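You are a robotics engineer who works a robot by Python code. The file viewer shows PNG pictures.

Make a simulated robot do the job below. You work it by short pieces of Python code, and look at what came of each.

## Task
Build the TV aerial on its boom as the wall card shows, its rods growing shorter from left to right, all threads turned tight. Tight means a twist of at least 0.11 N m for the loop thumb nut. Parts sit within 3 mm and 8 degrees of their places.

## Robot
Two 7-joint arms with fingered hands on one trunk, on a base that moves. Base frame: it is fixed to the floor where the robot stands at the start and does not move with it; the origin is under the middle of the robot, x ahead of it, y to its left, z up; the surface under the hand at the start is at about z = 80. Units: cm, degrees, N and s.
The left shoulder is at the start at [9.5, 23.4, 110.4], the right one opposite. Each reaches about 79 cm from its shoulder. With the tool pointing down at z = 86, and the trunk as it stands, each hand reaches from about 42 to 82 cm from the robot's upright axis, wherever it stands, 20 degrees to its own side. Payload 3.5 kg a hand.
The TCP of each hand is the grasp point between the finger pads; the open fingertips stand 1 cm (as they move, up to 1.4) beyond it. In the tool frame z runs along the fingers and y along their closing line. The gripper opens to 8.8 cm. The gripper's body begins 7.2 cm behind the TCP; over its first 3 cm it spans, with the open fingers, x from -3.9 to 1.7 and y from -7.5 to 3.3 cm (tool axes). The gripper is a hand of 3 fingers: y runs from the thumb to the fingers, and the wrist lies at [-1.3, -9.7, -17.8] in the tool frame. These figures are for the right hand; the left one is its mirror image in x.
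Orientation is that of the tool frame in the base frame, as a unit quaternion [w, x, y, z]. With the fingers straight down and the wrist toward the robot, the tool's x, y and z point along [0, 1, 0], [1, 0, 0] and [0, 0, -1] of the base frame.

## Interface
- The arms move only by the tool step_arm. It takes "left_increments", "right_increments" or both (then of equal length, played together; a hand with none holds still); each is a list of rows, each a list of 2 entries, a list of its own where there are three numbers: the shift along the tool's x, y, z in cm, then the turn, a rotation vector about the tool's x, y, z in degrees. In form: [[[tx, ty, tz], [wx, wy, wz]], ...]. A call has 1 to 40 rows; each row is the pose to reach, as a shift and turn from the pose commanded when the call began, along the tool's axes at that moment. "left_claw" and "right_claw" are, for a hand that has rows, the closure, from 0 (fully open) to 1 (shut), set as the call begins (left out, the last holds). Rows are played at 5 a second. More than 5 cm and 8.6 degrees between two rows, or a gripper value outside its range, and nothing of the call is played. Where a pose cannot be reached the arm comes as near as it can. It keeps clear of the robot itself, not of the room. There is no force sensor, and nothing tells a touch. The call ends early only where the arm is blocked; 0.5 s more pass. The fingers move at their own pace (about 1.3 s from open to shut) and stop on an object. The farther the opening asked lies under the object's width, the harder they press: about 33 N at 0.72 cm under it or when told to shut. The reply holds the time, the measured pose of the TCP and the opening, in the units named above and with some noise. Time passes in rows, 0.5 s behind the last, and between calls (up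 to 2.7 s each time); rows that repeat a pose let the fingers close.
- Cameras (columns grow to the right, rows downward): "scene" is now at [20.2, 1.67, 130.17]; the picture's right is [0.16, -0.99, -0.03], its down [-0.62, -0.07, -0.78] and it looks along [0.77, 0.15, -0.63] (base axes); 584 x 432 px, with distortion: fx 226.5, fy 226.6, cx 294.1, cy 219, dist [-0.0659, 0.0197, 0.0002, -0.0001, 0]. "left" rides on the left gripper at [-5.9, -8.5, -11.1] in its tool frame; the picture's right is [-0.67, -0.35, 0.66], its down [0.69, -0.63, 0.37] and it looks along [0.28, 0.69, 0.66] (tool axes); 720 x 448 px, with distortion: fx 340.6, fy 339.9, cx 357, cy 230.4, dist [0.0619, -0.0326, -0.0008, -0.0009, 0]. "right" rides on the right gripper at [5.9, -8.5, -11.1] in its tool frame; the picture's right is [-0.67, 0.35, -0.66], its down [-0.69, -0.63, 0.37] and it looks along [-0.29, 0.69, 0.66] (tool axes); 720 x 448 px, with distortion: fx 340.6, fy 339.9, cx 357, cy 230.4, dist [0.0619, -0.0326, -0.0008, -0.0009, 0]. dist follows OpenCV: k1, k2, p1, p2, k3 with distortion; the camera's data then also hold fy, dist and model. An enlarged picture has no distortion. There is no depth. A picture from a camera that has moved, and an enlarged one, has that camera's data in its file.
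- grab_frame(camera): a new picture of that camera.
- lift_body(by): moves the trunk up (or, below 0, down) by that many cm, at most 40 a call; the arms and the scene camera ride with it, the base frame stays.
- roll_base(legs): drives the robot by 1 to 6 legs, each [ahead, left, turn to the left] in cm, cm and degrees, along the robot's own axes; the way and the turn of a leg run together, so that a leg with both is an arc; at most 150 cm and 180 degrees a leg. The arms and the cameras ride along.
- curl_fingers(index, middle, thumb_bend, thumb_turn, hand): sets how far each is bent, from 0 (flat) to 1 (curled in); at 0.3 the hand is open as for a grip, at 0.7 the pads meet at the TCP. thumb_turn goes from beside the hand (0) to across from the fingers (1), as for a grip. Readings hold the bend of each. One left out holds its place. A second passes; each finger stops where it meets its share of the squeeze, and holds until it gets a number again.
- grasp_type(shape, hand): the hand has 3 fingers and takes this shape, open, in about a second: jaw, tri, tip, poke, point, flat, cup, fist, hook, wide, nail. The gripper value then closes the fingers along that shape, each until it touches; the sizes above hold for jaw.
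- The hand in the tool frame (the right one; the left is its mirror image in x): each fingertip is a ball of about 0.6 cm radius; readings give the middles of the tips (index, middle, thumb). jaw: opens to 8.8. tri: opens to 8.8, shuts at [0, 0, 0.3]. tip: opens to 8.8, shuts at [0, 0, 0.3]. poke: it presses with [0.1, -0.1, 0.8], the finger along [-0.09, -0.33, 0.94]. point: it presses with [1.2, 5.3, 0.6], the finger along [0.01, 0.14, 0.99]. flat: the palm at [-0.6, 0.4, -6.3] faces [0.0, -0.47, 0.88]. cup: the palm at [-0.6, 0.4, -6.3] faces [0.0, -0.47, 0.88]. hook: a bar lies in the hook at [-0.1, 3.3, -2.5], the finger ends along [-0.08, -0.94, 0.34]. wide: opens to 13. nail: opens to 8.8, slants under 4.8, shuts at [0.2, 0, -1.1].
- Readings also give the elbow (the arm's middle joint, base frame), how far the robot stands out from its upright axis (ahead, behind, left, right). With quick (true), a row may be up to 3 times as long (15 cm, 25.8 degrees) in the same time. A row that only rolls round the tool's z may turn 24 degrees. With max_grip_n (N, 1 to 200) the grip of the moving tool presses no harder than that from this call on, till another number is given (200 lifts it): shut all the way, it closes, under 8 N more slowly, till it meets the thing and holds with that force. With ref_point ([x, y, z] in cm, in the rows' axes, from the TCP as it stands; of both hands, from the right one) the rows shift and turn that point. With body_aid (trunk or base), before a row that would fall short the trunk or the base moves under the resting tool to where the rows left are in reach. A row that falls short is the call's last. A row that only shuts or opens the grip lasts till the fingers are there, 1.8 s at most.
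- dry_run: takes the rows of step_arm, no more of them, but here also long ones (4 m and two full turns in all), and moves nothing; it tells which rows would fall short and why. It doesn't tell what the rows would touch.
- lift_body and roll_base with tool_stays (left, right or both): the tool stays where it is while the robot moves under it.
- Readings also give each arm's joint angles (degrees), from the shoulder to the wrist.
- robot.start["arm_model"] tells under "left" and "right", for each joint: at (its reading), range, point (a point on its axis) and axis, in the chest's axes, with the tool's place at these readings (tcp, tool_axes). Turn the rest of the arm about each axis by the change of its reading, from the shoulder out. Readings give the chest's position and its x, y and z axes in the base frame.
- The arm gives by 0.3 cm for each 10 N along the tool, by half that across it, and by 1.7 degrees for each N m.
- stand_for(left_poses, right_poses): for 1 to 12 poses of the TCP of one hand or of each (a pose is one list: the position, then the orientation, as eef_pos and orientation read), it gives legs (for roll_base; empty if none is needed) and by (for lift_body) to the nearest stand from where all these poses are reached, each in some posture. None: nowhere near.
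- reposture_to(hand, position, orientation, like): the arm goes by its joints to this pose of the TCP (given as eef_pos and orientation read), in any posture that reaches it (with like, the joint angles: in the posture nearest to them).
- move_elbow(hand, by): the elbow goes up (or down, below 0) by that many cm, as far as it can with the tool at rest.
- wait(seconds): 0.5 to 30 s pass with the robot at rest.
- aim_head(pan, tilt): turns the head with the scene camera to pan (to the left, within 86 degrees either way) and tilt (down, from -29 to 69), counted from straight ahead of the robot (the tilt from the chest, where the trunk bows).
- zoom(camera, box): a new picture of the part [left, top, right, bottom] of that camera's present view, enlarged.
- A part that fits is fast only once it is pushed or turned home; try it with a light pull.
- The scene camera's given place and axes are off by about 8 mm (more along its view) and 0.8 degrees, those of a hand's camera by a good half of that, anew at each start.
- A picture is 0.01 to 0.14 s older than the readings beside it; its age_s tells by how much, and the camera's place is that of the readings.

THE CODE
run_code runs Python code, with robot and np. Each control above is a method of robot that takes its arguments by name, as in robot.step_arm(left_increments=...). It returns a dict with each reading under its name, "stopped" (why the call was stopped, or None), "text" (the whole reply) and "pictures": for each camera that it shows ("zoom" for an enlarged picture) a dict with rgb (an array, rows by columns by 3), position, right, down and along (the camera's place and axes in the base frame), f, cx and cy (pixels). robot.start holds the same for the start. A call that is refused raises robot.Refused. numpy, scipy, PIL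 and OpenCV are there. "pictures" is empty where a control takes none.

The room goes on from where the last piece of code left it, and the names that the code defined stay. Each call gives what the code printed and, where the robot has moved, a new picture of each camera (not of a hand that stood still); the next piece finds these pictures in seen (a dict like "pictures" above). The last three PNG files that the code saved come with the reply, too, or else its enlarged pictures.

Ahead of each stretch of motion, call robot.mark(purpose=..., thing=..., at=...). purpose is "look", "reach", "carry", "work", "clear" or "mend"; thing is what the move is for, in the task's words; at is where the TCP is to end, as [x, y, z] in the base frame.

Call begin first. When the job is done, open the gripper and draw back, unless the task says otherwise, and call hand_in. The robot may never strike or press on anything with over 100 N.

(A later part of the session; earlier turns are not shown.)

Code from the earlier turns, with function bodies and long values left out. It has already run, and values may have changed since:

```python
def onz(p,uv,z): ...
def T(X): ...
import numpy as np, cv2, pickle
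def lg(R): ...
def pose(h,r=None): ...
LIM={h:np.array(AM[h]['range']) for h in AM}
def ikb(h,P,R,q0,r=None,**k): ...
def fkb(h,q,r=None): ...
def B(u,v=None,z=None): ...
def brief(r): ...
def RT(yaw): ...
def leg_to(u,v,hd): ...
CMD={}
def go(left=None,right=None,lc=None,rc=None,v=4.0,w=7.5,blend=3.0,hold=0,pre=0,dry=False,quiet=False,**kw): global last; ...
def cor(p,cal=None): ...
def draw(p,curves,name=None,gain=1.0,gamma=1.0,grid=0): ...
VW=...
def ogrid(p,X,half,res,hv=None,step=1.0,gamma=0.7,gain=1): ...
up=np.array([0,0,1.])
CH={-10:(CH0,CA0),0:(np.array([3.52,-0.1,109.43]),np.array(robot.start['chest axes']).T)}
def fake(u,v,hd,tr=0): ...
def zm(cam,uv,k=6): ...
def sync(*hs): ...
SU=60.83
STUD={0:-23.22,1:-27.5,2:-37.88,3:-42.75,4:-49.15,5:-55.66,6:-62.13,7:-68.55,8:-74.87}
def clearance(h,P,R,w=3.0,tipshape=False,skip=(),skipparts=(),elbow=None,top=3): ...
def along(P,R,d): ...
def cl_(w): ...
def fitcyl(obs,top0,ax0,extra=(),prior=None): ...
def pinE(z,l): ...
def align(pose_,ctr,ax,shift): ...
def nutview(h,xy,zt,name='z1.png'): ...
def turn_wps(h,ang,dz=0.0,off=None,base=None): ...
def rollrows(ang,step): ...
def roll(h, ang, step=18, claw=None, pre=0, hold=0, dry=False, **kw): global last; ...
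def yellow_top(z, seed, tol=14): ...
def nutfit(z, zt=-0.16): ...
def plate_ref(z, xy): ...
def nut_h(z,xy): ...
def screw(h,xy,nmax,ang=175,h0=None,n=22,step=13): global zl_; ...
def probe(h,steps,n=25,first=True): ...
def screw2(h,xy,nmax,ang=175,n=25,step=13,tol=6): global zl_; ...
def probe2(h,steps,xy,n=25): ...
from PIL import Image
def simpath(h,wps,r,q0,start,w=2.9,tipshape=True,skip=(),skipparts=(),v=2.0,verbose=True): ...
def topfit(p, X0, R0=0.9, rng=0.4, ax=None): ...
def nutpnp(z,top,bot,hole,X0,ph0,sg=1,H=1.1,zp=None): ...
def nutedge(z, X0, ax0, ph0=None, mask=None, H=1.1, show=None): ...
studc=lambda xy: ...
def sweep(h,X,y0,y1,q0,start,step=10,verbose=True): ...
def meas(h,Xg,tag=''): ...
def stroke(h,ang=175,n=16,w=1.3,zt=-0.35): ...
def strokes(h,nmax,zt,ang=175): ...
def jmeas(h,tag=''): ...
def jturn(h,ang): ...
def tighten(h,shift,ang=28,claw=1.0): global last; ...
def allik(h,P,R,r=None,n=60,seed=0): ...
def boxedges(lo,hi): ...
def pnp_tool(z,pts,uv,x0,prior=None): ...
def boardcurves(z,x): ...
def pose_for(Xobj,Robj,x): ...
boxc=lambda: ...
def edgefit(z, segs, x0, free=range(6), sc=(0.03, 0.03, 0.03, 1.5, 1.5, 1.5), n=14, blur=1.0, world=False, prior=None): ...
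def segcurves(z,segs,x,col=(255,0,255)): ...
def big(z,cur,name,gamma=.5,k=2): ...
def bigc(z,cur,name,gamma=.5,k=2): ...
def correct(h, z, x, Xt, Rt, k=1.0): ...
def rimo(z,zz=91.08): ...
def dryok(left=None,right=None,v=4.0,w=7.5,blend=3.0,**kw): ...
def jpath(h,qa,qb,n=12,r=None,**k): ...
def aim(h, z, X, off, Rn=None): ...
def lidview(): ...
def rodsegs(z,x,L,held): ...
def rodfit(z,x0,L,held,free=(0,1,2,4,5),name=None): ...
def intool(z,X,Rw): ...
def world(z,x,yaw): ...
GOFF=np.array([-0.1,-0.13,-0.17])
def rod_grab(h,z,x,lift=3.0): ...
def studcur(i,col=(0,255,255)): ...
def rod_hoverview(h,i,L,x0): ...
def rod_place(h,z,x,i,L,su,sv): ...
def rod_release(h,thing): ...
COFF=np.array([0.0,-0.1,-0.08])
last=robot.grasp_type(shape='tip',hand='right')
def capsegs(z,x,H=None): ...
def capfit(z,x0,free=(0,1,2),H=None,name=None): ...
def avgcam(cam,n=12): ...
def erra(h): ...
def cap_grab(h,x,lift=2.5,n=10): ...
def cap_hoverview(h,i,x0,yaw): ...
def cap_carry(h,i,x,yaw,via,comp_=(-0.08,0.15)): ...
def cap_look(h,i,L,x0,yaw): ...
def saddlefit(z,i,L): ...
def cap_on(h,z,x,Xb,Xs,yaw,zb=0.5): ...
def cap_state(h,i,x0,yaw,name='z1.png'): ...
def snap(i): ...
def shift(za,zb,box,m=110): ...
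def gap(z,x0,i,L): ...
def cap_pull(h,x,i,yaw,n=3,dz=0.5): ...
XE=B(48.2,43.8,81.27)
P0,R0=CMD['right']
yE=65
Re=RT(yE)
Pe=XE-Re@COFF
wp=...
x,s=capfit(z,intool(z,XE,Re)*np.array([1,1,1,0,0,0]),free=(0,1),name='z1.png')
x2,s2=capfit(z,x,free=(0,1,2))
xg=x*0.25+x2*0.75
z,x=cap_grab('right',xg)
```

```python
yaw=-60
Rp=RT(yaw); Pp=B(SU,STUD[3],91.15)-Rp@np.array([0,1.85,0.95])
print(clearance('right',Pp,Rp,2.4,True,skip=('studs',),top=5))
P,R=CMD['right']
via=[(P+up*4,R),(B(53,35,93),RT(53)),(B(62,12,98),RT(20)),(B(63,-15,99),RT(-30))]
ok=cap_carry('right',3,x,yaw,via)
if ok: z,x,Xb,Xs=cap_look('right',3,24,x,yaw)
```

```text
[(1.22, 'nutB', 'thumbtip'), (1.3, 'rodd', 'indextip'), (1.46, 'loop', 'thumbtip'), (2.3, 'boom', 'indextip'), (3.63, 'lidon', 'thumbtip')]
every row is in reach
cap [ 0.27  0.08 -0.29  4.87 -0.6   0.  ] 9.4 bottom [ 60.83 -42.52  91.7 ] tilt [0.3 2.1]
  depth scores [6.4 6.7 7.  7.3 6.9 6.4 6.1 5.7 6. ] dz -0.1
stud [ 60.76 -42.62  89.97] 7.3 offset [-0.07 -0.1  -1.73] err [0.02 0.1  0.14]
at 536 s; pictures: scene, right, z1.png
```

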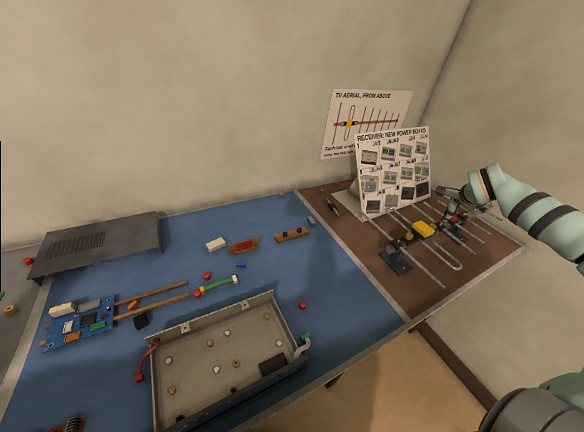

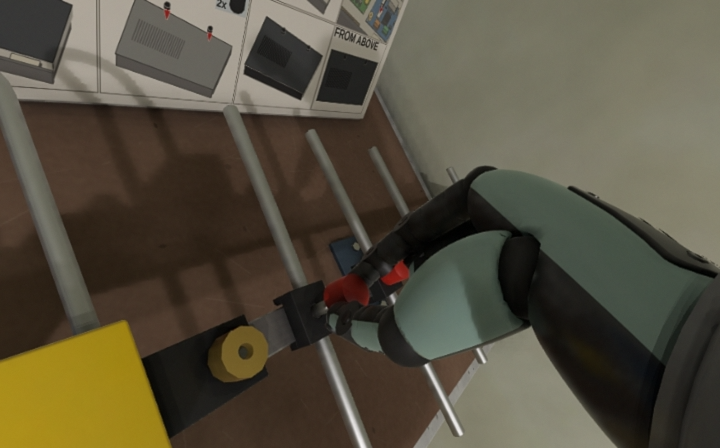

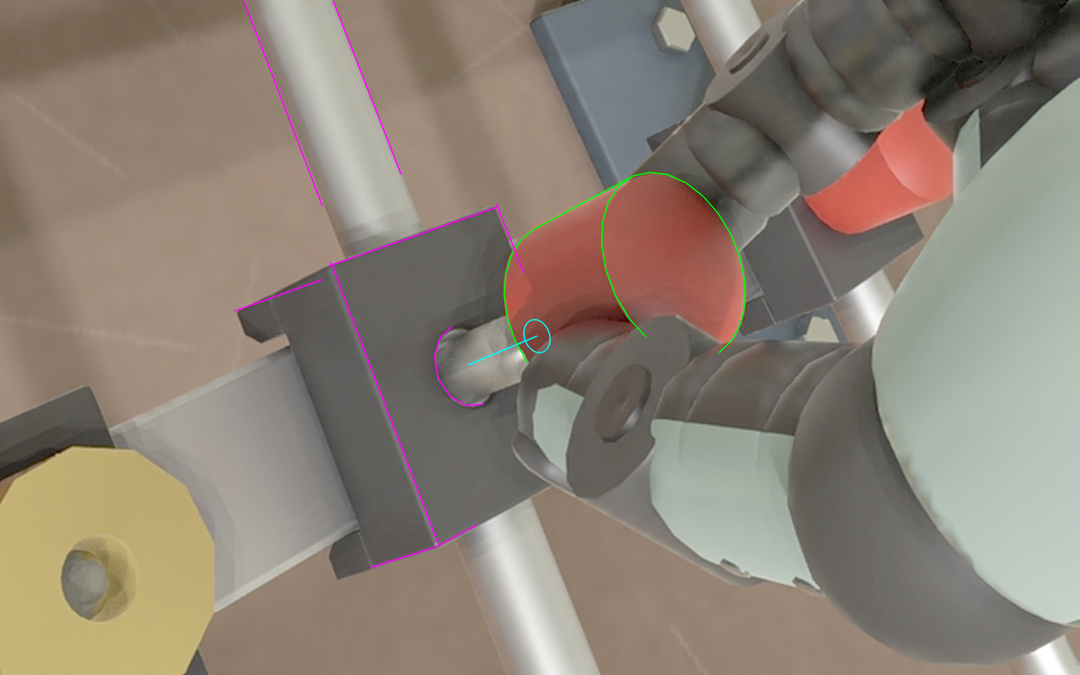

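```python
cap_on('right',z,x,Xb,Xs,yaw,zb=0.15)
x,im=cap_state('right',3,x,yaw)
```

```text
cap [ 0.24  0.11 -0.24  3.89  0.91  0.  ] 9.3 bottom [ 60.77 -42.6   90.13] tilt [ 0.7 -1.5] err [-0.    0.17  0.19] [-0.03  0.07  0.22] [[0.1, 1.07, 0.23], [0.06, -0.99, 0.2]] 1.41
at 537 s; pictures: scene, right, z1.png
```

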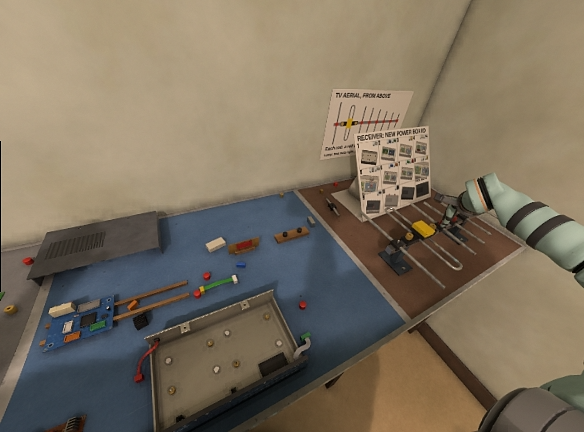

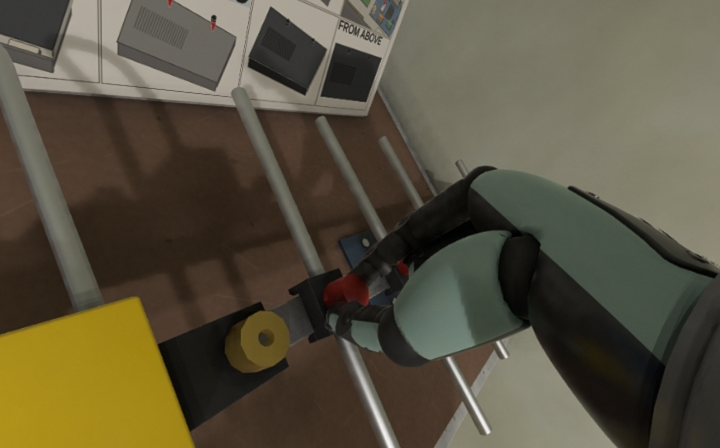

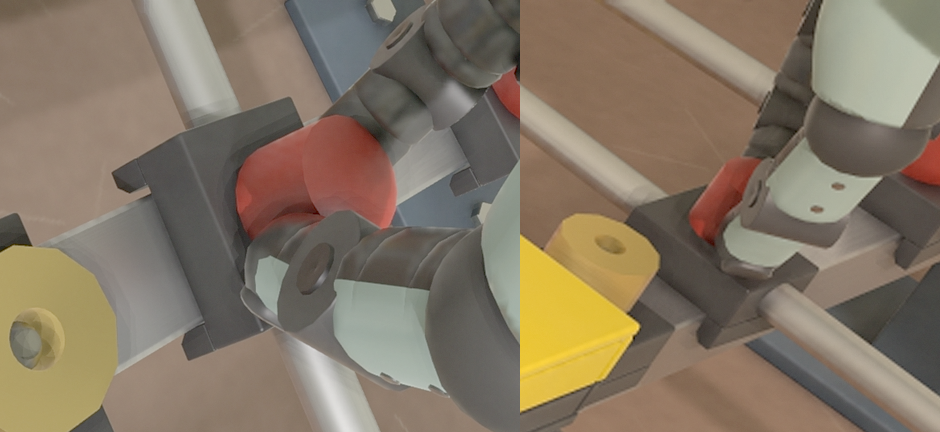

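```python
def cap_press(h,x,i,yaw,L,dep=1.5):
    P,R=CMD[h]; k=('rc' if h=='right' else 'lc')
    robot.mark(purpose='work',thing='red cap',at=[float(v) for v in P])
    X=P+R@x[:3]; Rn=R
    Pu=P+up*(1.4-x[2]); Ph=X-Rn@np.array([0,1.75,1.4])
    go(**{h:[(Pu,R),(Ph,Rn)],k:cl_(2.4)},pre=2,v=1.5,blend=0.25,max_grip_n=200,quiet=True)
    go(**{h:[(Ph-up*dep,Rn)]},v=0.5,hold=1,quiet=True)
    print('press err',T(pose(h)[0]-CMD[h][0]),last[h+'_fingertips'][::2])
    zp=zm(h,(360,280) if h=='right' else (360,280),3.5)
    go(**{h:[(Ph,Rn),(X-Rn@np.array([0,-0.1,1.4]),Rn)]},v=1.5,blend=0.25,quiet=True)
    x,im=cap_state(h,i,np.array([0,-0.1,1.55,0,0,0]),yaw,None)
    z=zm(h,(330,305) if h=='right' else (392,305),5); g=gap(z,x,i,L); print('gap',g[2])
    Image.fromarray(im).save('z1.png'); Image.fromarray(np.hstack([draw(zp,[],gamma=.6)[:,100:620],draw(z,[],gamma=.6)[:,100:620]])).save('z2.png')
    return x
x=cap_press('right',x,3,yaw,24)
```

```text
press err [-0.13  0.28  1.36] [[-0.06, 1.91, 0.33], [0.0, -1.86, 0.24]]
cap [ 0.07 -0.09  1.54  5.4  -0.85  0.  ] 9.3 bottom [ 60.83 -42.58  89.94] tilt [0.6 0.9] err [0.03 0.16 0.14] [-0.06 -0.02  0.21] [[-0.03, 1.74, 0.31], [0.0, -1.86, 0.24]] 2.39
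gap -0.37644818636560196
at 542 s; pictures: scene, right, z1.png, z2.png
```

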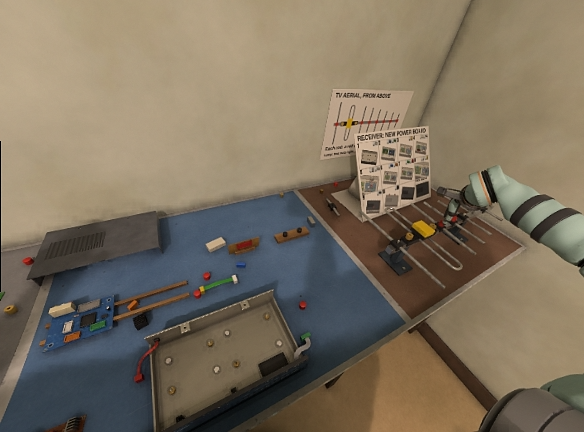

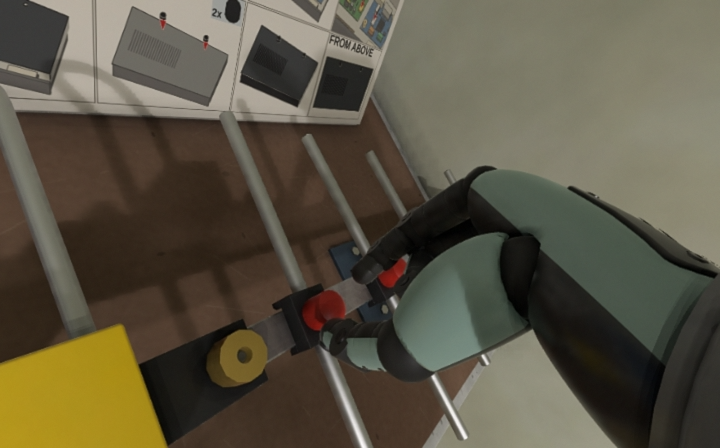

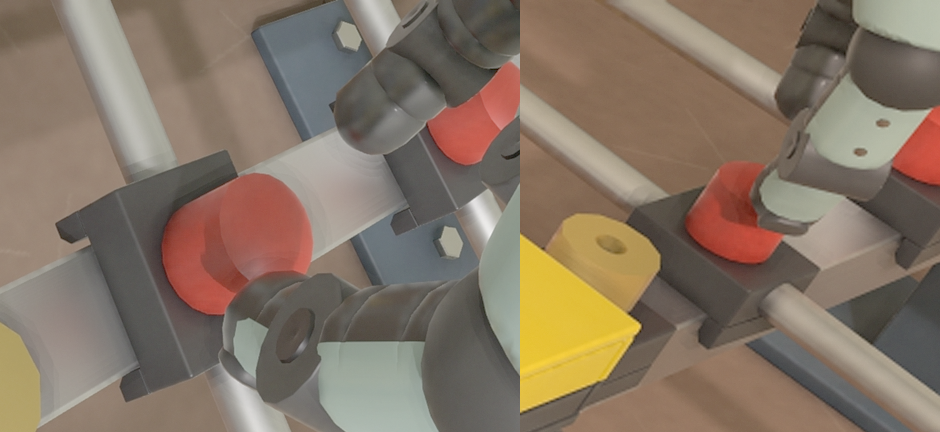

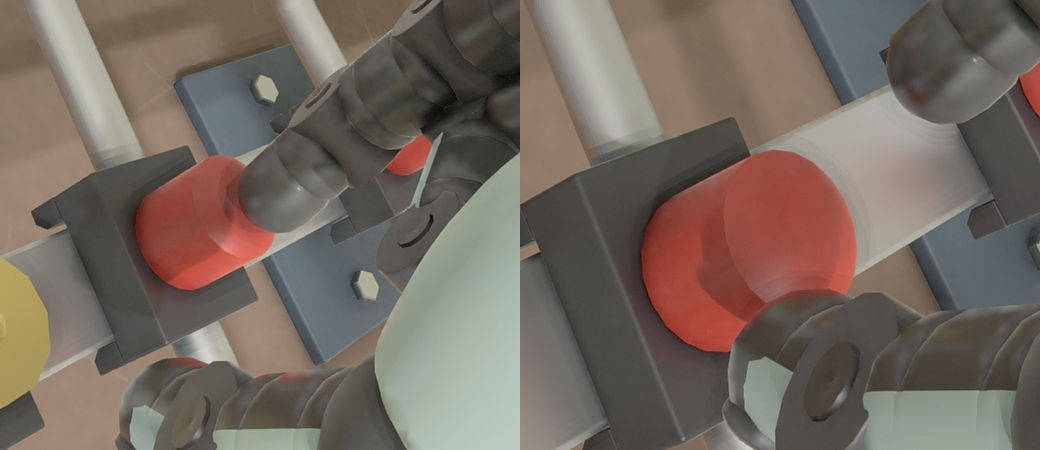

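```python
x,im=cap_pull('right',x,3,yaw)
```

```text
cap [ 0.03 -0.13  0.33  5.91 -0.79  0.  ] 9.0 bottom [ 60.73 -42.79  89.86] tilt [1.  1.3] err [-0.09 -0.07 -0.01] [-0.11  0.04  0.02] [[0.05, 1.05, 0.29], [0.0, -1.39, 0.37]] 1.44
at 546 s; pictures: scene, right, z1.png
```

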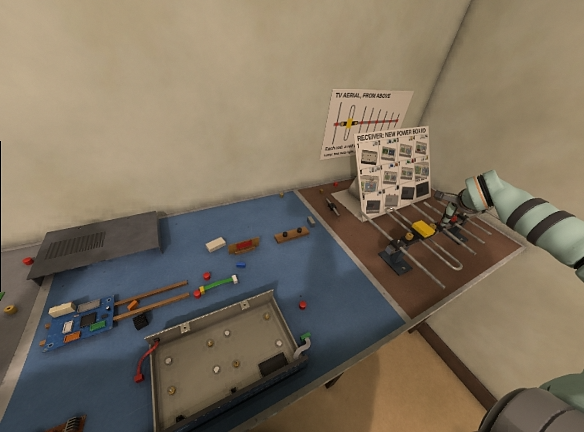

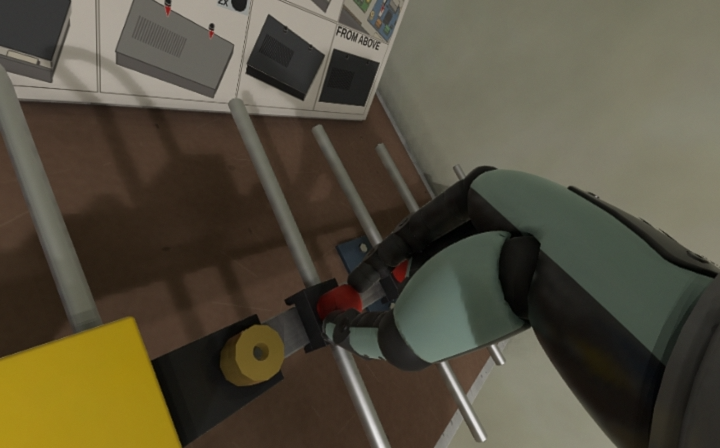

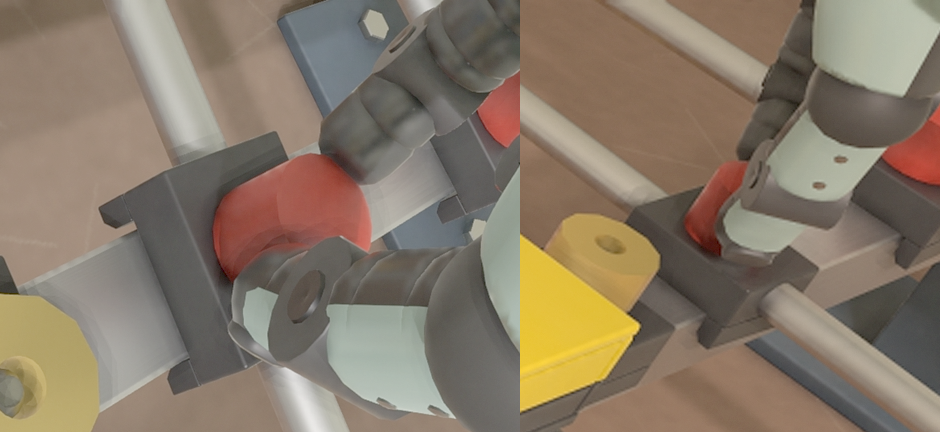

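```python
for k,p in VW.items():
    if isinstance(p,dict) and p.get('cam')=='scene': print(k,T(p['position']))
print(CH)
im=ogrid(cor(VW['LO']),B(86,70,80.6),20,0.05,hv=22,step=2); Image.fromarray(im).save('z1.png')
lp=dict(robot.grab_frame(camera='left')['pictures']['left'],cam='left')
zl=zm('left',(425,190),2.2); VW['LP']=zl
im=ogrid(cor(zl),B(88,68,80.8),16,0.04,hv=16,step=2); Image.fromarray(im).save('z2.png'); Image.fromarray(draw(zl,[],gamma=.6)).save('z3.png')
```

```text
S0 [ 19.94  -3.62 130.17]
S1 [ 17.36   3.72 130.2 ]
SL [ 25.11   1.64 116.48]
SA [ 48.98  -7.42 116.91]
SC [ 49.21  -7.42 116.85]
SE [ 33.5 -30.6 131.5]
zs1 [ 49.16  -7.41 116.86]
a1 [ 48.98  -7.42 116.91]
SK [ 33.44 -30.36 131.56]
SL2 [ 39.3  -30.53 131.56]
Sbox [ 39.29 -30.59 131.47]
SM [ 38.45 -17.23 130.75]
Sb1 [ 38.45 -17.23 130.75]
SN [ 30.16  -7.25 129.44]
Slid [ 30.16  -7.25 129.44]
SO [ 38.9   33.77 129.72]
{-10: (array([ 8.34, -0.09, 98.27]), array([[ 0.93,  0.  ,  0.37],
       [-0.  ,  1.  ,  0.  ],
       [-0.37, -0.  ,  0.93]])), 0: (array([  3.52,  -0.1 , 109.43]), array([[ 0.98,  0.  ,  0.21],
       [ 0.  ,  1.  ,  0.  ],
       [-0.21, -0.  ,  0.98]]))}
at 546 s; pictures: z1.png, z2.png, z3.png
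```

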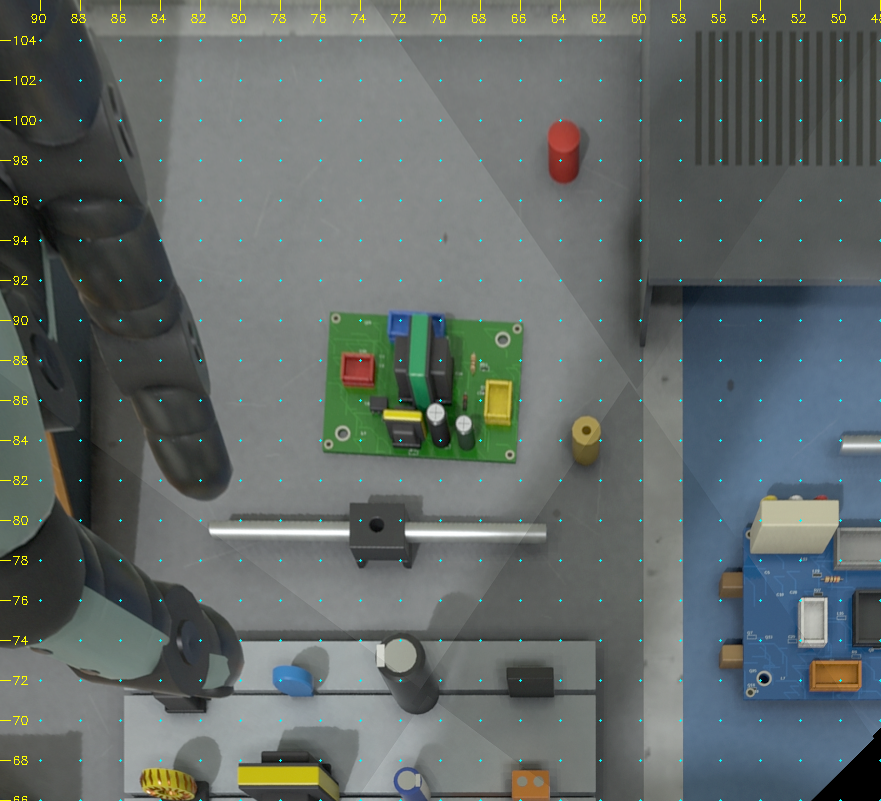

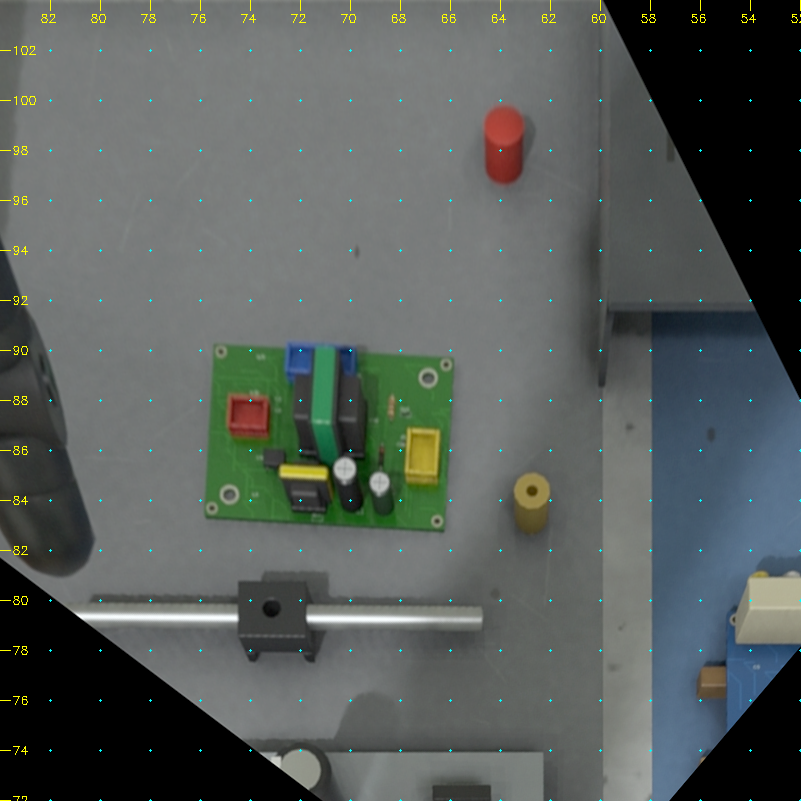

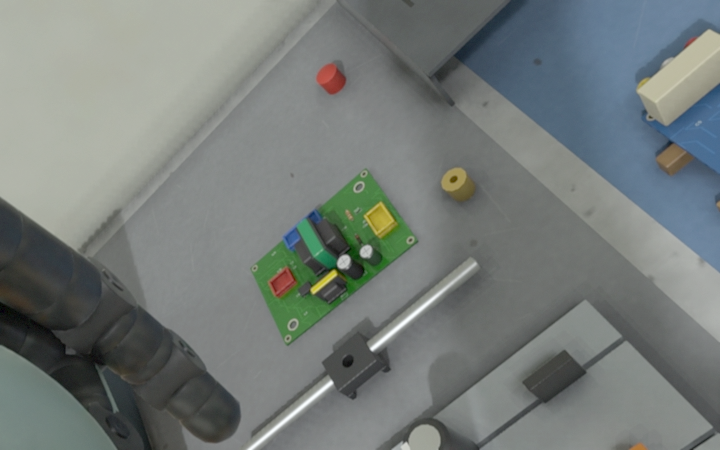

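```python
print(GOFF)
XRg=onz(cor(zl),(348,361),81.6); print('hole',T(XRg), 'ends',T(onz(cor(zl),(475,263),81.1)),T(onz(cor(zl),(255,443),81.1)))
XG=onz(cor(zl),(329,74),81.27); print('capG',T(XG))
for st in [(20,60,5),(20,60,10),(20,56,5),(20,64,5),(20,64,0),(20,58,15)]:
    r=fake(*st,-10)
    a=allik('right',XRg-RT(0)@GOFF,RT(0),r=r,n=12)
    out=[]
    for y in (0,-15,-30):
        b=allik('left',XG-RT(y)@COFF,RT(y),r=r,n=12); out.append((y,b[:1]))
    print(st,a[:1],out)
```

```text
[-0.1  -0.13 -0.17]
hole [79.07 72.91 81.6 ] ends [79.02 64.79 81.1 ] [79.22 80.22 81.1 ]
capG [98.08 63.74 81.27]
(20, 60, 5) [(24, [132, 1, -95, 58, 100, -78, 105], [57.0, 46.0, 105.0])] [(0, [(63, [104, 47, -73, 65, 84, -80, 79], [68.0, 85.0, 99.0])]), (-15, [(63, [102, 50, -70, 65, 87, -71, 58], [68.0, 87.0, 99.0])]), (-30, [(60, [101, 50, -68, 62, 96, -66, 34], [68.0, 87.0, 98.0])])]
(20, 60, 10) [(32, [133, 9, -100, 68, 101, -77, 111], [60.0, 46.0, 107.0])] [(0, [(53, [107, 37, -73, 55, 84, -77, 74], [67.0, 84.0, 99.0])]), (-15, [(53, [105, 39, -71, 55, 88, -70, 53], [66.0, 85.0, 98.0])]), (-30, [(49, [111, 41, -85, 51, 109, -57, 27], [66.0, 85.0, 101.0])])]
(20, 56, 5) [(13, [132, -10, -94, 41, 104, -79, 98], [55.0, 47.0, 103.0])] [(0, [(67, [102, 53, -72, 69, 84, -78, 77], [67.0, 84.0, 99.0])]), (-15, [(67, [100, 55, -69, 69, 89, -70, 55], [67.0, 86.0, 99.0])]), (-30, [(63, [99, 56, -67, 65, 99, -65, 31], [67.0, 86.0, 98.0])])]
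(20, 64, 5) [(32, [133, 9, -99, 70, 99, -75, 108], [58.0, 47.0, 107.0])] [(0, [(57, [106, 41, -74, 59, 83, -80, 80], [68.0, 86.0, 99.0])]), (-15, [(58, [104, 43, -71, 60, 87, -72, 60], [68.0, 87.0, 99.0])]), (-30, [(55, [103, 44, -68, 57, 95, -66, 36], [68.0, 88.0, 98.0])])]
(20, 64, 0) [(24, [133, 1, -96, 60, -122, 75, -121], [56.0, 47.0, 106.0])] [(0, [(67, [103, 51, -73, 69, 83, -82, 85], [70.0, 87.0, 99.0])]), (-15, [(67, [101, 54, -70, 69, 86, -73, 64], [70.0, 88.0, 99.0])]), (-30, [(65, [99, 55, -68, 67, 94, -66, 41], [69.0, 89.0, 98.0])])]
(20, 58, 15) [(36, [134, 13, -102, 71, 102, -78, 115], [61.0, 46.0, 108.0])] [(0, [(43, [109, 28, -73, 45, 85, -74, 67], [65.0, 81.0, 99.0])]), (-15, [(43, [107, 31, -70, 45, 90, -68, 45], [65.0, 82.0, 98.0])]), (-30, [(37, [106, 30, -66, 39, 100, -66, 20], [65.0, 82.0, 98.0])])]
at 546 s; pictures: none, as the robot has not moved
```

```python
P0,R0=CMD['right']
robot.mark(purpose='clear',thing='red cap',at=[float(v) for v in P0+up*3])
go(right=[(P0+up*0.3,R0)],rc=cl_(2.9),pre=1,quiet=True,max_grip_n=200)
Rr=RT(0.7); Pr=XRg-Rr@GOFF
robot.mark(purpose='reach',thing='16.5 cm rod',at=[float(v) for v in Pr])
wp=[(P0+up*3.5,R0),(B(62,-33,100),RT(-52)),(B(68,5,103),RT(-15)),(B(74,42,103),RT(9))]
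n,t=dryok(right=wp); print(t)
if t.startswith('every'):
    go(right=wp,quiet=True)
    last=robot.grasp_type(shape='jaw',hand='right')
    last=robot.roll_base(legs=[leg_to(20,61,10)]); sync(); brief(last)
```

```text
right hand would fall short: row 18, 19, 20, 21, 22, 23, 24, 25 (row 18: joint 2 at its end (1 is at the shoulder); short by 4.0 cm and 2.0 degrees; another posture of the arm reaches the last pose; with body_aid the robot looks f
at 548 s; pictures: scene, right
```

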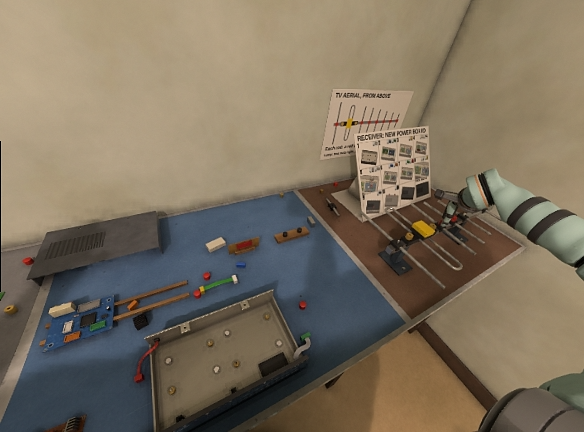

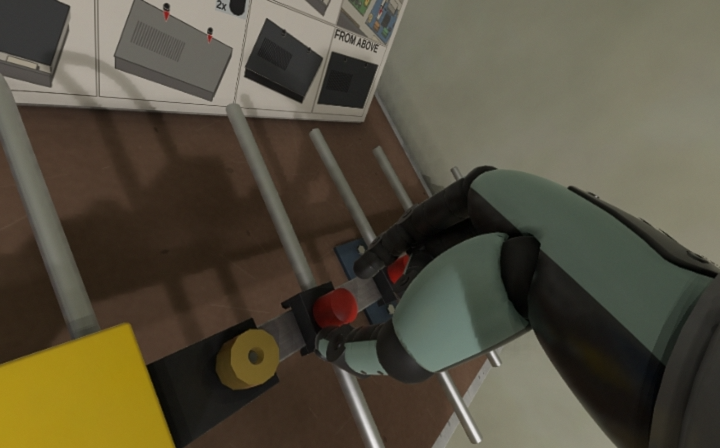

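```python
print(LIM['right'], last['right_joint angles'], T(last['right_elbow']))
def tonow(r,PR):
    C=np.array(r['chest axes']).T; c=np.array(r['chest position']); C0=np.array(last['chest axes']).T; c0=np.array(last['chest position'])
    M=C0@C.T; return (c0+M@(PR[0]-c),M@PR[1])
for st in [(20,61,10),(20,66,10),(20,70,10),(20,60,15),(20,66,15),(20,72,5)]:
    r=fake(*st,-10)
    for mid in ([(B(62,-33,100),RT(-52)),(B(66,0,101),RT(-15))],[(B(58,-30,104),RT(-52)),(B(56,5,108),RT(0))]):
        wp=[(P0+up*3.5,R0)]+mid+[tonow(r,(Pr+up*10,Rr)),tonow(r,(Pr,Rr))]
        print(st,dryok(right=wp))
```

```text
[[ -66.  170.]
 [ -23.  147.]
 [-147.  147.]
 [   2.  144.]
 [-164.  164.]
 [-164.  164.]
 [-172.  172.]] [-25.5, 88.5, 34.0, 83.9, -141.7, 72.7, -142.7] [ 26.86 -25.12 109.98]
(20, 61, 10) (29, 'right hand would fall short: row 18, 19, 20, 21, 22, 23, 24, 25, 26, 27, 28, 29 (row 18: joint 2 at its end (1 is at the shoulder); short by 2.6 cm and 1.0 degrees; another posture of the arm reaches the last pose; with body_aid t')
(20, 61, 10) (30, 'right hand would fall short: row 20, 21, 22, 23, 24, 25, 26, 27, 28, 29, 30 (row 20: joint 2 at its end (1 is at the shoulder); short by 4.0 cm and 1.0 degrees; another posture of the arm reaches the last pose; with body_aid the r')
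(20, 66, 10) (28, 'right hand would fall short: row 18, 19, 20, 21, 22, 23, 24, 25, 26, 27, 28 (row 18: joint 2 at its end (1 is at the shoulder); short by 1.9 cm and 1.0 degrees; another posture of the arm reaches the last pose; with body_aid the r')
(20, 66, 10) (29, 'right hand would fall short: row 20, 21, 22, 23, 24, 25, 26, 27, 28, 29 (row 20: joint 2 at its end (1 is at the shoulder); short by 3.4 cm and 1.0 degrees; another posture of the arm reaches the last pose; with body_aid the robot')
(20, 70, 10) (27, 'right hand would fall short: row 18, 19, 20, 21, 22, 23, 24, 25, 26, 27 (row 18: joint 2 at its end (1 is at the shoulder); short by 1.8 cm and 1.0 degrees; another posture of the arm reaches the last pose; with body_aid the robot')
(20, 70, 10) (28, 'right hand would fall short: row 20, 21, 22, 23, 24, 25, 26, 27, 28 (row 20: joint 2 at its end (1 is at the shoulder); short by 3.5 cm and 1.0 degrees; another posture of the arm reaches the last pose; with body_aid the robot loo')
(20, 60, 15) (28, 'right hand would fall short: row 18, 19, 20, 21, 22, 23, 24, 25, 26, 27, 28 (row 18: joint 2 at its end (1 is at the shoulder); short by 3.0 cm and 2.0 degrees; another posture of the arm reaches the last pose; with body_aid the r')
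(20, 60, 15) (29, 'right hand would fall short: row 19, 20, 21, 22, 23, 24, 25, 26, 27, 28, 29 (row 19: joint 2 at its end (1 is at the shoulder); short by 0.5 cm and 0.0 degrees; another posture of the arm reaches the last pose; with body_aid the r')
(20, 66, 15) (26, 'right hand would fall short: row 18, 19, 20, 21, 22, 23, 24, 25, 26 (row 18: joint 2 at its end (1 is at the shoulder); short by 4.1 cm and 2.0 degrees; another posture of the arm reaches the last pose; with body_aid the robot loo')
(20, 66, 15) (28, 'right hand would fall short: row 20, 21, 22, 23, 24, 25, 26, 27, 28 (row 20: joint 2 at its end (1 is at the shoulder); short by 3.2 cm and 1.0 degrees; another posture of the arm reaches the last pose; with body_aid the robot loo')
(20, 72, 5) (27, 'right hand would fall short: row 18, 19, 20, 21, 22, 23, 24, 25, 26, 27 (row 18: joint 2 at its end (1 is at the shoulder); short by 3.5 cm and 2.0 degrees; another posture of the arm reaches the last pose; with body_aid the robot')
(20, 72, 5) (28, 'right hand would fall short: row 19, 20, 21, 22, 23, 24, 25, 26, 27, 28 (row 19: joint 2 at its end (1 is at the shoulder); short by 1.1 cm and 1.0 degrees; another posture of the arm reaches the last pose; with body_aid the robot')
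at 548 s; pictures: scene
```

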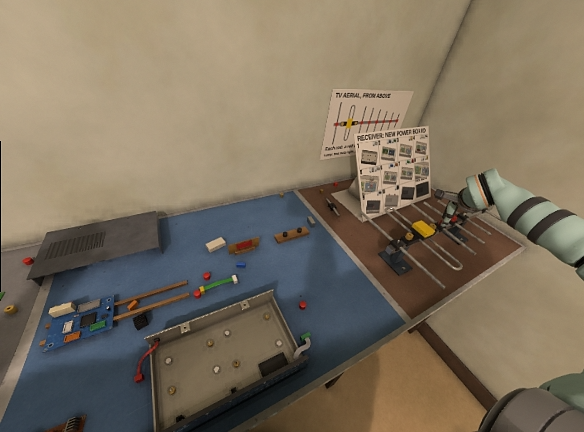

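```python
q0=np.array(last['right_joint angles'],float)
for Pa,Ra in [(P0+up*10,R0),(B(60,-32,103),RT(-52))]:
    qa,a,b=ikb('right',Pa,Ra,q0); print('qa',qa.round(0),a,b)
    for Pb,Rb in [(B(70,38,105),RT(9)),(B(68,10,104),RT(-10))]:
        qb,a,b=ikb('right',Pb,Rb,np.array([125,15,-100,70,-120,72,-120.])); print(' qb',qb.round(0),a,b)
        for t in np.linspace(0,1,9):
            P,R,J=fkb('right',qa*(1-t)+qb*t); print('   ',T(P).round(0),lg(R@RT(0).T).round(0),T(J[3]).round(0),clearance('right',P,R,2.9,True,elbow=T(J[3]),top=1))
```

```text
qa [ -33.   94.   52.   80. -138.   84. -154.] 0.00030970436306891006 0.000545138184737182
 qb [ 136.   33.  -96.   95. -115.   80. -117.] 0.0003558196255078019 0.0008591105354924471
    [ 61. -43. 101.] [ -1.  -4. -60.] [ 27. -25. 114.] [(9.44, 'nutB', 'thumbtip')]
    [ 64. -39.  95.] [ 13.   2. -60.] [ 28. -25. 108.] [(2.64, 'lidon', 'thumbtip')]
    [ 70. -29.  90.] [ 26.   9. -55.] [ 33. -24. 103.] [(-0.92, 'loop', 'indextip')]
    [ 78. -16.  89.] [ 35.  17. -45.] [ 39. -22. 100.] [(2.04, 'rod1', 'middle')]
    [82.  1. 92.] [ 38.  24. -30.] [ 47. -18. 101.] [(6.25, 'rod1', 'elbow')]
    [82. 17. 97.] [ 34.  26. -15.] [ 54. -12. 105.] [(12.27, 'misc', 'indextip')]
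    [ 78.  29. 101.] [25. 23. -2.] [ 58.  -5. 112.] [(17.82, 'misc', 'indextip')]
    [ 73.  36. 103.] [13. 14.  7.] [ 58.   1. 120.] [(18.95, 'chassis', 'thumbtip')]
    [ 70.  38. 105.] [ 0. -0.  9.] [ 55.   8. 129.] [(19.97, 'chassis', 'thumbtip')]
 qb [ 141.   80. -112.  129. -123.   83. -115.] 0.012866499726985895 0.008527296151717214
    [ 61. -43. 101.] [ -1.  -4. -60.] [ 27. -25. 114.] [(9.44, 'nutB', 'thumbtip')]
    [ 66. -36.  98.] [  7.  -1. -54.] [ 30. -25. 111.] [(4.79, 'lidon', 'thumbtip')]
    [ 71. -27.  96.] [ 13.   2. -47.] [ 33. -25. 109.] [(5.66, 'loop', 'indextip')]
    [ 75. -17.  96.] [ 17.   5. -38.] [ 37. -24. 109.] [(6.81, 'rod1', 'indextip')]
    [77. -7. 97.] [ 18.   7. -28.] [ 42. -22. 110.] [(13.67, 'wood', 'indextip')]
    [76.  1. 99.] [ 16.   7. -20.] [ 45. -20. 113.] [(15.66, 'wood', 'indextip')]
    [ 74.   7. 101.] [ 12.   6. -13.] [ 47. -18. 118.] [(16.95, 'misc', 'indextip')]
    [ 71.  10. 103.] [  6.   4. -10.] [ 47. -16. 123.] [(17.69, 'chassis', 'thumbtip')]
    [ 68.  10. 104.] [ -0.   0. -10.] [ 45. -14. 128.] [(18.95, 'chassis', 'thumbtip')]
qa [ -42.   91.   66.  101. -141.   98. -154.] 0.002415232539511186 0.004593133745004366
 qb [ 136.   33.  -96.   95. -115.   80. -117.] 0.0003558196255078019 0.0008591105354924471
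    [ 60. -32. 103.] [ -0.  -0. -52.] [ 25. -25. 114.] [(9.7, 'lidon', 'indextip')]
    [ 62. -29.  97.] [ 14.   6. -53.] [ 26. -25. 108.] [(3.92, 'lidon', 'indextip')]
    [ 68. -22.  93.] [ 27.  13. -49.] [ 30. -24. 103.] [(1.56, 'rod1', 'indextip')]
    [ 74. -10.  91.] [ 36.  21. -39.] [ 38. -22.  99.] [(6.28, 'rod1', 'elbow')]
    [78.  5. 94.] [ 39.  28. -25.] [ 46. -18.  99.] [(4.84, 'rod1', 'elbow')]
    [78. 19. 98.] [ 35.  30. -11.] [ 53. -12. 103.] [(11.38, 'rod1', 'elbow')]
    [ 74.  30. 101.] [25. 26.  1.] [ 58.  -5. 111.] [(17.62, 'chassis', 'thumbtip')]
    [ 71.  37. 103.] [12. 16.  8.] [ 59.   1. 120.] [(18.26, 'chassis', 'thumbtip')]
    [ 70.  38. 105.] [ 0. -0.  9.] [ 55.   8. 129.] [(19.97, 'chassis', 'thumbtip')]
 qb [ 141.   80. -112.  129. -123.   83. -115.] 0.012866499726985895 0.008527296151717214
    [ 60. -32. 103.] [ -0.  -0. -52.] [ 25. -25. 114.] [(9.7, 'lidon', 'indextip')]
    [ 64. -26.  99.] [  7.   3. -47.] [ 28. -25. 111.] [(6.7, 'lidon', 'indextip')]
    [ 68. -19.  97.] [ 13.   6. -40.] [ 32. -25. 108.] [(6.62, 'rod1', 'indextip')]
    [ 71. -10.  96.] [ 16.   9. -31.] [ 37. -24. 108.] [(11.91, 'rod1', 'middle')]
    [73. -2. 97.] [ 17.  10. -23.] [ 41. -22. 109.] [(13.9, 'rod1', 'elbow')]
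    [72.  5. 99.] [ 15.  10. -15.] [ 45. -20. 112.] [(15.01, 'misc', 'indextip')]
    [ 71.  10. 100.] [ 10.   8. -10.] [ 47. -18. 117.] [(15.69, 'chassis', 'thumbtip')]
    [ 70.  11. 102.] [ 5.  5. -8.] [ 47. -16. 123.] [(17.04, 'chassis', 'thumbtip')]
    [ 68.  10. 104.] [ -0.   0. -10.] [ 45. -14. 128.] [(18.95, 'chassis', 'thumbtip')]
at 548 s; pictures: none, as the robot has not moved
```

```python
r=fake(20,61,10,-10); tail=[tonow(r,(Pr+up*10,Rr)),tonow(r,(Pr,Rr))]
c=[]
for z1 in (96.5,):
  for (u1,v1,y1) in [(63,-15,-30),(70,-20,-30),(73,-30,-30),(74,-15,-20),(70,-15,-60),(55,-15,-30)]:
    for (u2,v2,z2,y2) in [(62,12,96,20),(78,10,92,0),(66,10,88,0)]:
        wp=[(P0+up*3.5,R0),(B(61,-39,z1),RT(-58)),(B(u1,v1,z1),RT(y1)),(B(u2,v2,z2),RT(y2))]+tail
        n,t=dryok(right=wp); print((u1,v1,y1),(u2,v2,z2,y2),n,t[:130])
```

```text
(63, -15, -30) (62, 12, 96, 20) 29 right hand would fall short: row 19, 20, 21, 22, 23, 24, 25, 26, 27, 28, 29 (row 19: joint 2 at its end (1 is at the shoulder); sh
(63, -15, -30) (78, 10, 92, 0) 30 right hand would fall short: row 17, 18, 19, 20, 21, 22, 23, 24, 25, 26, 27, 28, 29, 30 (row 17: joint 1, 2 at its end (1 is at th
(63, -15, -30) (66, 10, 88, 0) 30 right hand would fall short: row 18, 19, 20, 21, 22, 23, 24, 25, 26, 27, 28, 29, 30 (row 18: joint 1, 2 at its end (1 is at the sh
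(70, -20, -30) (62, 12, 96, 20) 30 right hand would fall short: row 20, 21, 22, 23, 24, 25, 26, 27, 28, 29, 30 (row 20: joint 2 at its end (1 is at the shoulder); sh
(70, -20, -30) (78, 10, 92, 0) 30 right hand would fall short: row 16, 17, 18, 19, 20, 21, 22, 23, 24, 25, 26, 27, 28, 29, 30 (row 16: joint 1, 2 at its end (1 is a
(70, -20, -30) (66, 10, 88, 0) 30 right hand would fall short: row 18, 19, 20, 21, 22, 23, 24, 25, 26, 27, 28, 29, 30 (row 18: joint 1, 2 at its end (1 is at the sh
(73, -30, -30) (62, 12, 96, 20) 31 right hand would fall short: row 20, 21, 22, 23, 24, 25, 26, 27, 28, 29, 30, 31 (row 20: joint 2 at its end (1 is at the shoulder)
(73, -30, -30) (78, 10, 92, 0) 31 every row is in reach
(73, -30, -30) (66, 10, 88, 0) 31 right hand would fall short: row 19, 20, 21, 22, 23, 24, 25, 26, 27, 28, 29, 30, 31 (row 19: joint 1, 2 at its end (1 is at the sh
(74, -15, -20) (62, 12, 96, 20) 30 right hand would fall short: row 20, 21, 22, 23, 24, 25, 26, 27, 28, 29, 30 (row 20: joint 2 at its end (1 is at the shoulder); sh
(74, -15, -20) (78, 10, 92, 0) 30 right hand would fall short: row 16, 17, 18, 19, 20, 21, 22, 23, 24, 25, 26, 27, 28, 29, 30 (row 16: joint 1, 2 at its end (1 is a
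(74, -15, -20) (66, 10, 88, 0) 31 right hand would fall short: row 19, 20, 21, 22, 23, 24, 25, 26, 27, 28, 29, 30, 31 (row 19: joint 1, 2 at its end (1 is at the sh
(70, -15, -60) (62, 12, 96, 20) 33 right hand would fall short: row 23, 24, 25, 26, 27, 28, 29, 30, 31, 32, 33 (row 23: joint 2 at its end (1 is at the shoulder); sh
(70, -15, -60) (78, 10, 92, 0) 31 right hand would fall short: row 17, 18, 19, 20, 21, 22, 23, 24, 25, 26, 27, 28, 29, 30, 31 (row 17: joint 1, 2 at its end (1 is a
(70, -15, -60) (66, 10, 88, 0) 31 right hand would fall short: row 19, 20, 21, 22, 23, 24, 25, 26, 27, 28, 29, 30, 31 (row 19: joint 1, 2 at its end (1 is at the sh
(55, -15, -30) (62, 12, 96, 20) 29 right hand would fall short: row 19, 20, 21, 22, 23, 24, 25, 26, 27, 28, 29 (row 19: joint 2 at its end (1 is at the shoulder); sh
(55, -15, -30) (78, 10, 92, 0) 31 right hand would fall short: row 18, 19, 20, 21, 22, 23, 24, 25, 26, 27, 28, 29, 30, 31 (row 18: joint 1, 2 at its end (1 is at th
(55, -15, -30) (66, 10, 88, 0) 31 right hand would fall short: row 18, 19, 20, 21, 22, 23, 24, 25, 26, 27, 28, 29, 30, 31 (row 18: joint 1, 2 at its end (1 is at th
at 548 s; pictures: scene
```

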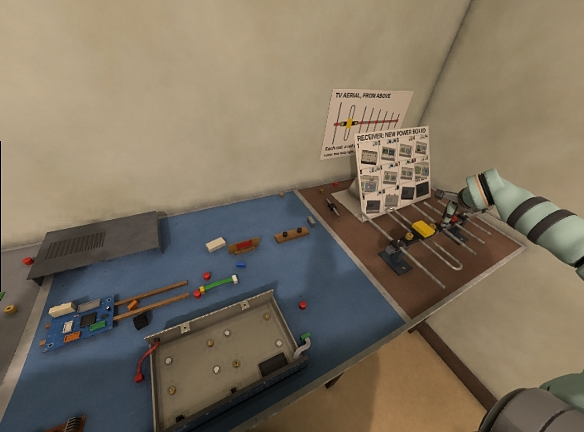

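```python
for (u1,v1,y1) in [(73,-30,-30),(75,-30,-30),(73,-34,-35),(76,-26,-25),(72,-36,-40),(70,-38,-35)]:
    s=''
    for (u2,v2,z2,y2) in [(78,10,92,0),(80,0,95,-8),(80,5,98,-5),(79,-8,96,-12),(82,-5,97,-10)]:
        wp=[(P0+up*4.5,R0),(B(u1,v1,96.8),RT(y1)),(B(u2,v2,z2),RT(y2))]+tail
        n,t=dryok(right=wp); s+=' | '+('OK' if t.startswith('every') else t[t.find('(row'):][:28])
    print((u1,v1,y1),s)
```

```text
(73, -30, -30)  | OK | OK | OK | OK | OK
(75, -30, -30)  | OK | OK | OK | OK | OK
(73, -34, -35)  | OK | OK | OK | OK | OK
(76, -26, -25)  | OK | OK | OK | (row 18: joint 1, 2 at its e | OK
(72, -36, -40)  | OK | OK | OK | OK | OK
(70, -38, -35)  | OK | OK | OK | OK | OK
at 548 s; pictures: scene
```

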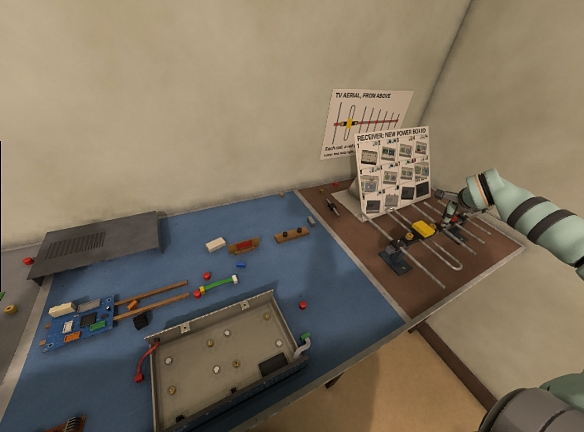

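```python
wp=[(P0+up*5.5,R0),(B(73,-34,97.5),RT(-35)),(B(80,5,98.5),RT(-5)),(B(74,42,103),RT(9))]
n,t=dryok(right=wp+tail[1:]); print(t)
if t.startswith('every'):
    go(right=wp)
```

```text
right hand would fall short: row 17, 18, 19, 20, 21, 22, 23, 24, 25, 26, 27, 28 (row 17: joint 1, 2 at its end (1 is at the shoulder); short by 0.7 cm and 0.0 degrees; another posture of the arm reaches the last pose; with body_ai
at 548 s; pictures: scene
```

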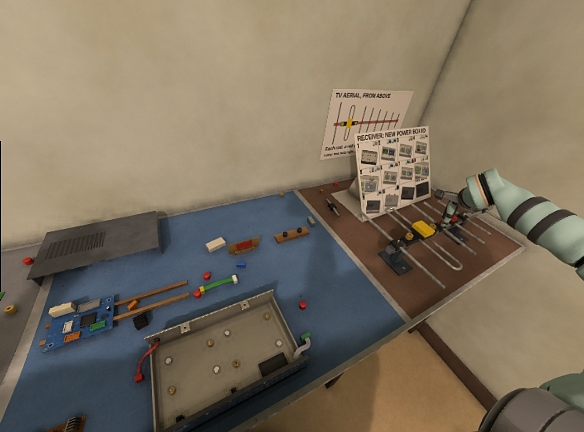

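```python
wp=[(P0+up*4.5,R0),(B(73,-34,96.5),RT(-35)),(B(80,5,97),RT(-5)),(B(74,42,103),RT(9))]
n,t=dryok(right=wp+tail[1:]); print(t)
if t.startswith('every'):
    go(right=wp[:3])
    if last['right_joint angles'][0]>60:
        go(right=wp[3:])
```

```text
every row is in reach
t=552.4 stop=None
 left: T=[ 63.32  69.9  103.18] rot=[-0.2 -0.3  2.2] w=1.81 q=[112, 118, -90, 125, 109, -71, 54] elb=[ 27.  82. 119.]
 right: T=[80.    5.05 96.97] rot=[-0.3 -0.2 -5. ] w=2.75 q=[-52, 147, 61, 95, -112, 56, -130] elb=[ 47. -11. 124.]
 base T=[19.81 29.14] hd=16.7 chest=[ 23.29  29.17 109.54] cx=[0.9373, 0.2802, -0.2074] travel=[-17.4, 28.1] out=[63.6, 26.2, 59.7, 48.8]
  err right [ 0.    0.05 -0.03] [-0.31 -0.19 -0.02]
at 552 s; pictures: scene, right
```

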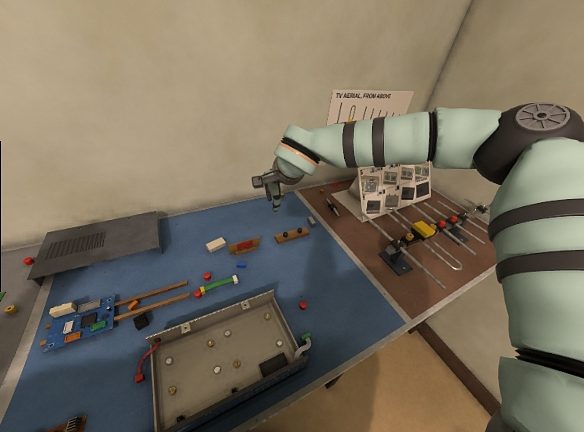

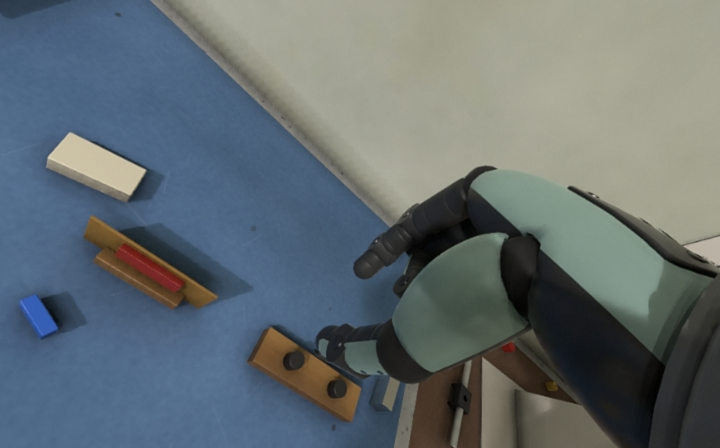

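```python
last=robot.roll_base(legs=[leg_to(20,61,10)]); sync(); brief(last)
q0=np.array(last['right_joint angles'],float)
Pb,Rb=Pr+up*21+B(-4,-12,0),RT(0)
qb,a,b=ikb('right',Pb,Rb,np.array([125,15,-100,70,-120,72,-120.])); print(' qb',qb.round(0),a,b)
for t in np.linspace(0,1,9):
    P,R,J=fkb('right',q0*(1-t)+qb*t); print('   ',T(P).round(0),lg(R@RT(0).T).round(0),T(J[3]).round(0),clearance('right',P,R,2.9,True,elbow=T(J[3]),top=1))
```

```text
t=555.0 stop=None
 left: T=[ 68.07  96.53 103.19] rot=[-0.2 -0.1 -4.5] w=1.81 q=[112, 118, -90, 125, 109, -71, 54] elb=[ 33. 112. 119.]
 right: T=[77.01 30.01 96.96] rot=[ -0.2  -0.3 -11.9] w=2.75 q=[-52, 146, 60, 95, -112, 56, -130] elb=[ 43.  18. 124.]
 base T=[19.99 61.17] hd=10.2 chest=[ 23.66  60.69 109.51] cx=[0.9636, 0.1688, -0.2074] travel=[-17.5, 27.9] out=[63.5, 26.1, 59.8, 48.7]
 qb [ 131.   35.  -99.   91. -117.   76. -118.] 0.00019648179252427042 0.0006293313825753885
    [77. 30. 97.] [ -0.  -0. -12.] [ 43.  18. 124.] [(14.54, 'chassis', 'thumbtip')]
    [ 75.  15. 107.] [  3. -10. -30.] [ 35.  14. 126.] [(22.02, 'chassis', 'thumbtip')]
    [ 70.   6. 108.] [ 14. -11. -45.] [ 29.  10. 123.] [(23.42, 'chassis', 'thumbtip')]
    [ 70.   4. 104.] [ 28.  -5. -52.] [ 28.   7. 116.] [(19.57, 'chassis', 'thumbtip')]
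    [74. 12. 99.] [ 38.   6. -49.] [ 32.   7. 110.] [(14.42, 'misc', 'indextip')]
    [79. 26. 97.] [ 41.  16. -37.] [ 41.  10. 108.] [(12.62, 'misc', 'indextip')]
    [80. 42. 98.] [ 34.  20. -22.] [ 49.  16. 111.] [(15.43, 'cover', 'indextip')]
    [ 78.  55. 100.] [19. 15. -8.] [ 54.  25. 118.] [(18.51, 'cover', 'indextip')]
    [ 75.  61. 102.] [ 0. -0.  0.] [ 53.  35. 127.] [(21.53, 'table', 'indextip')]
at 555 s; pictures: scene, right, left
```

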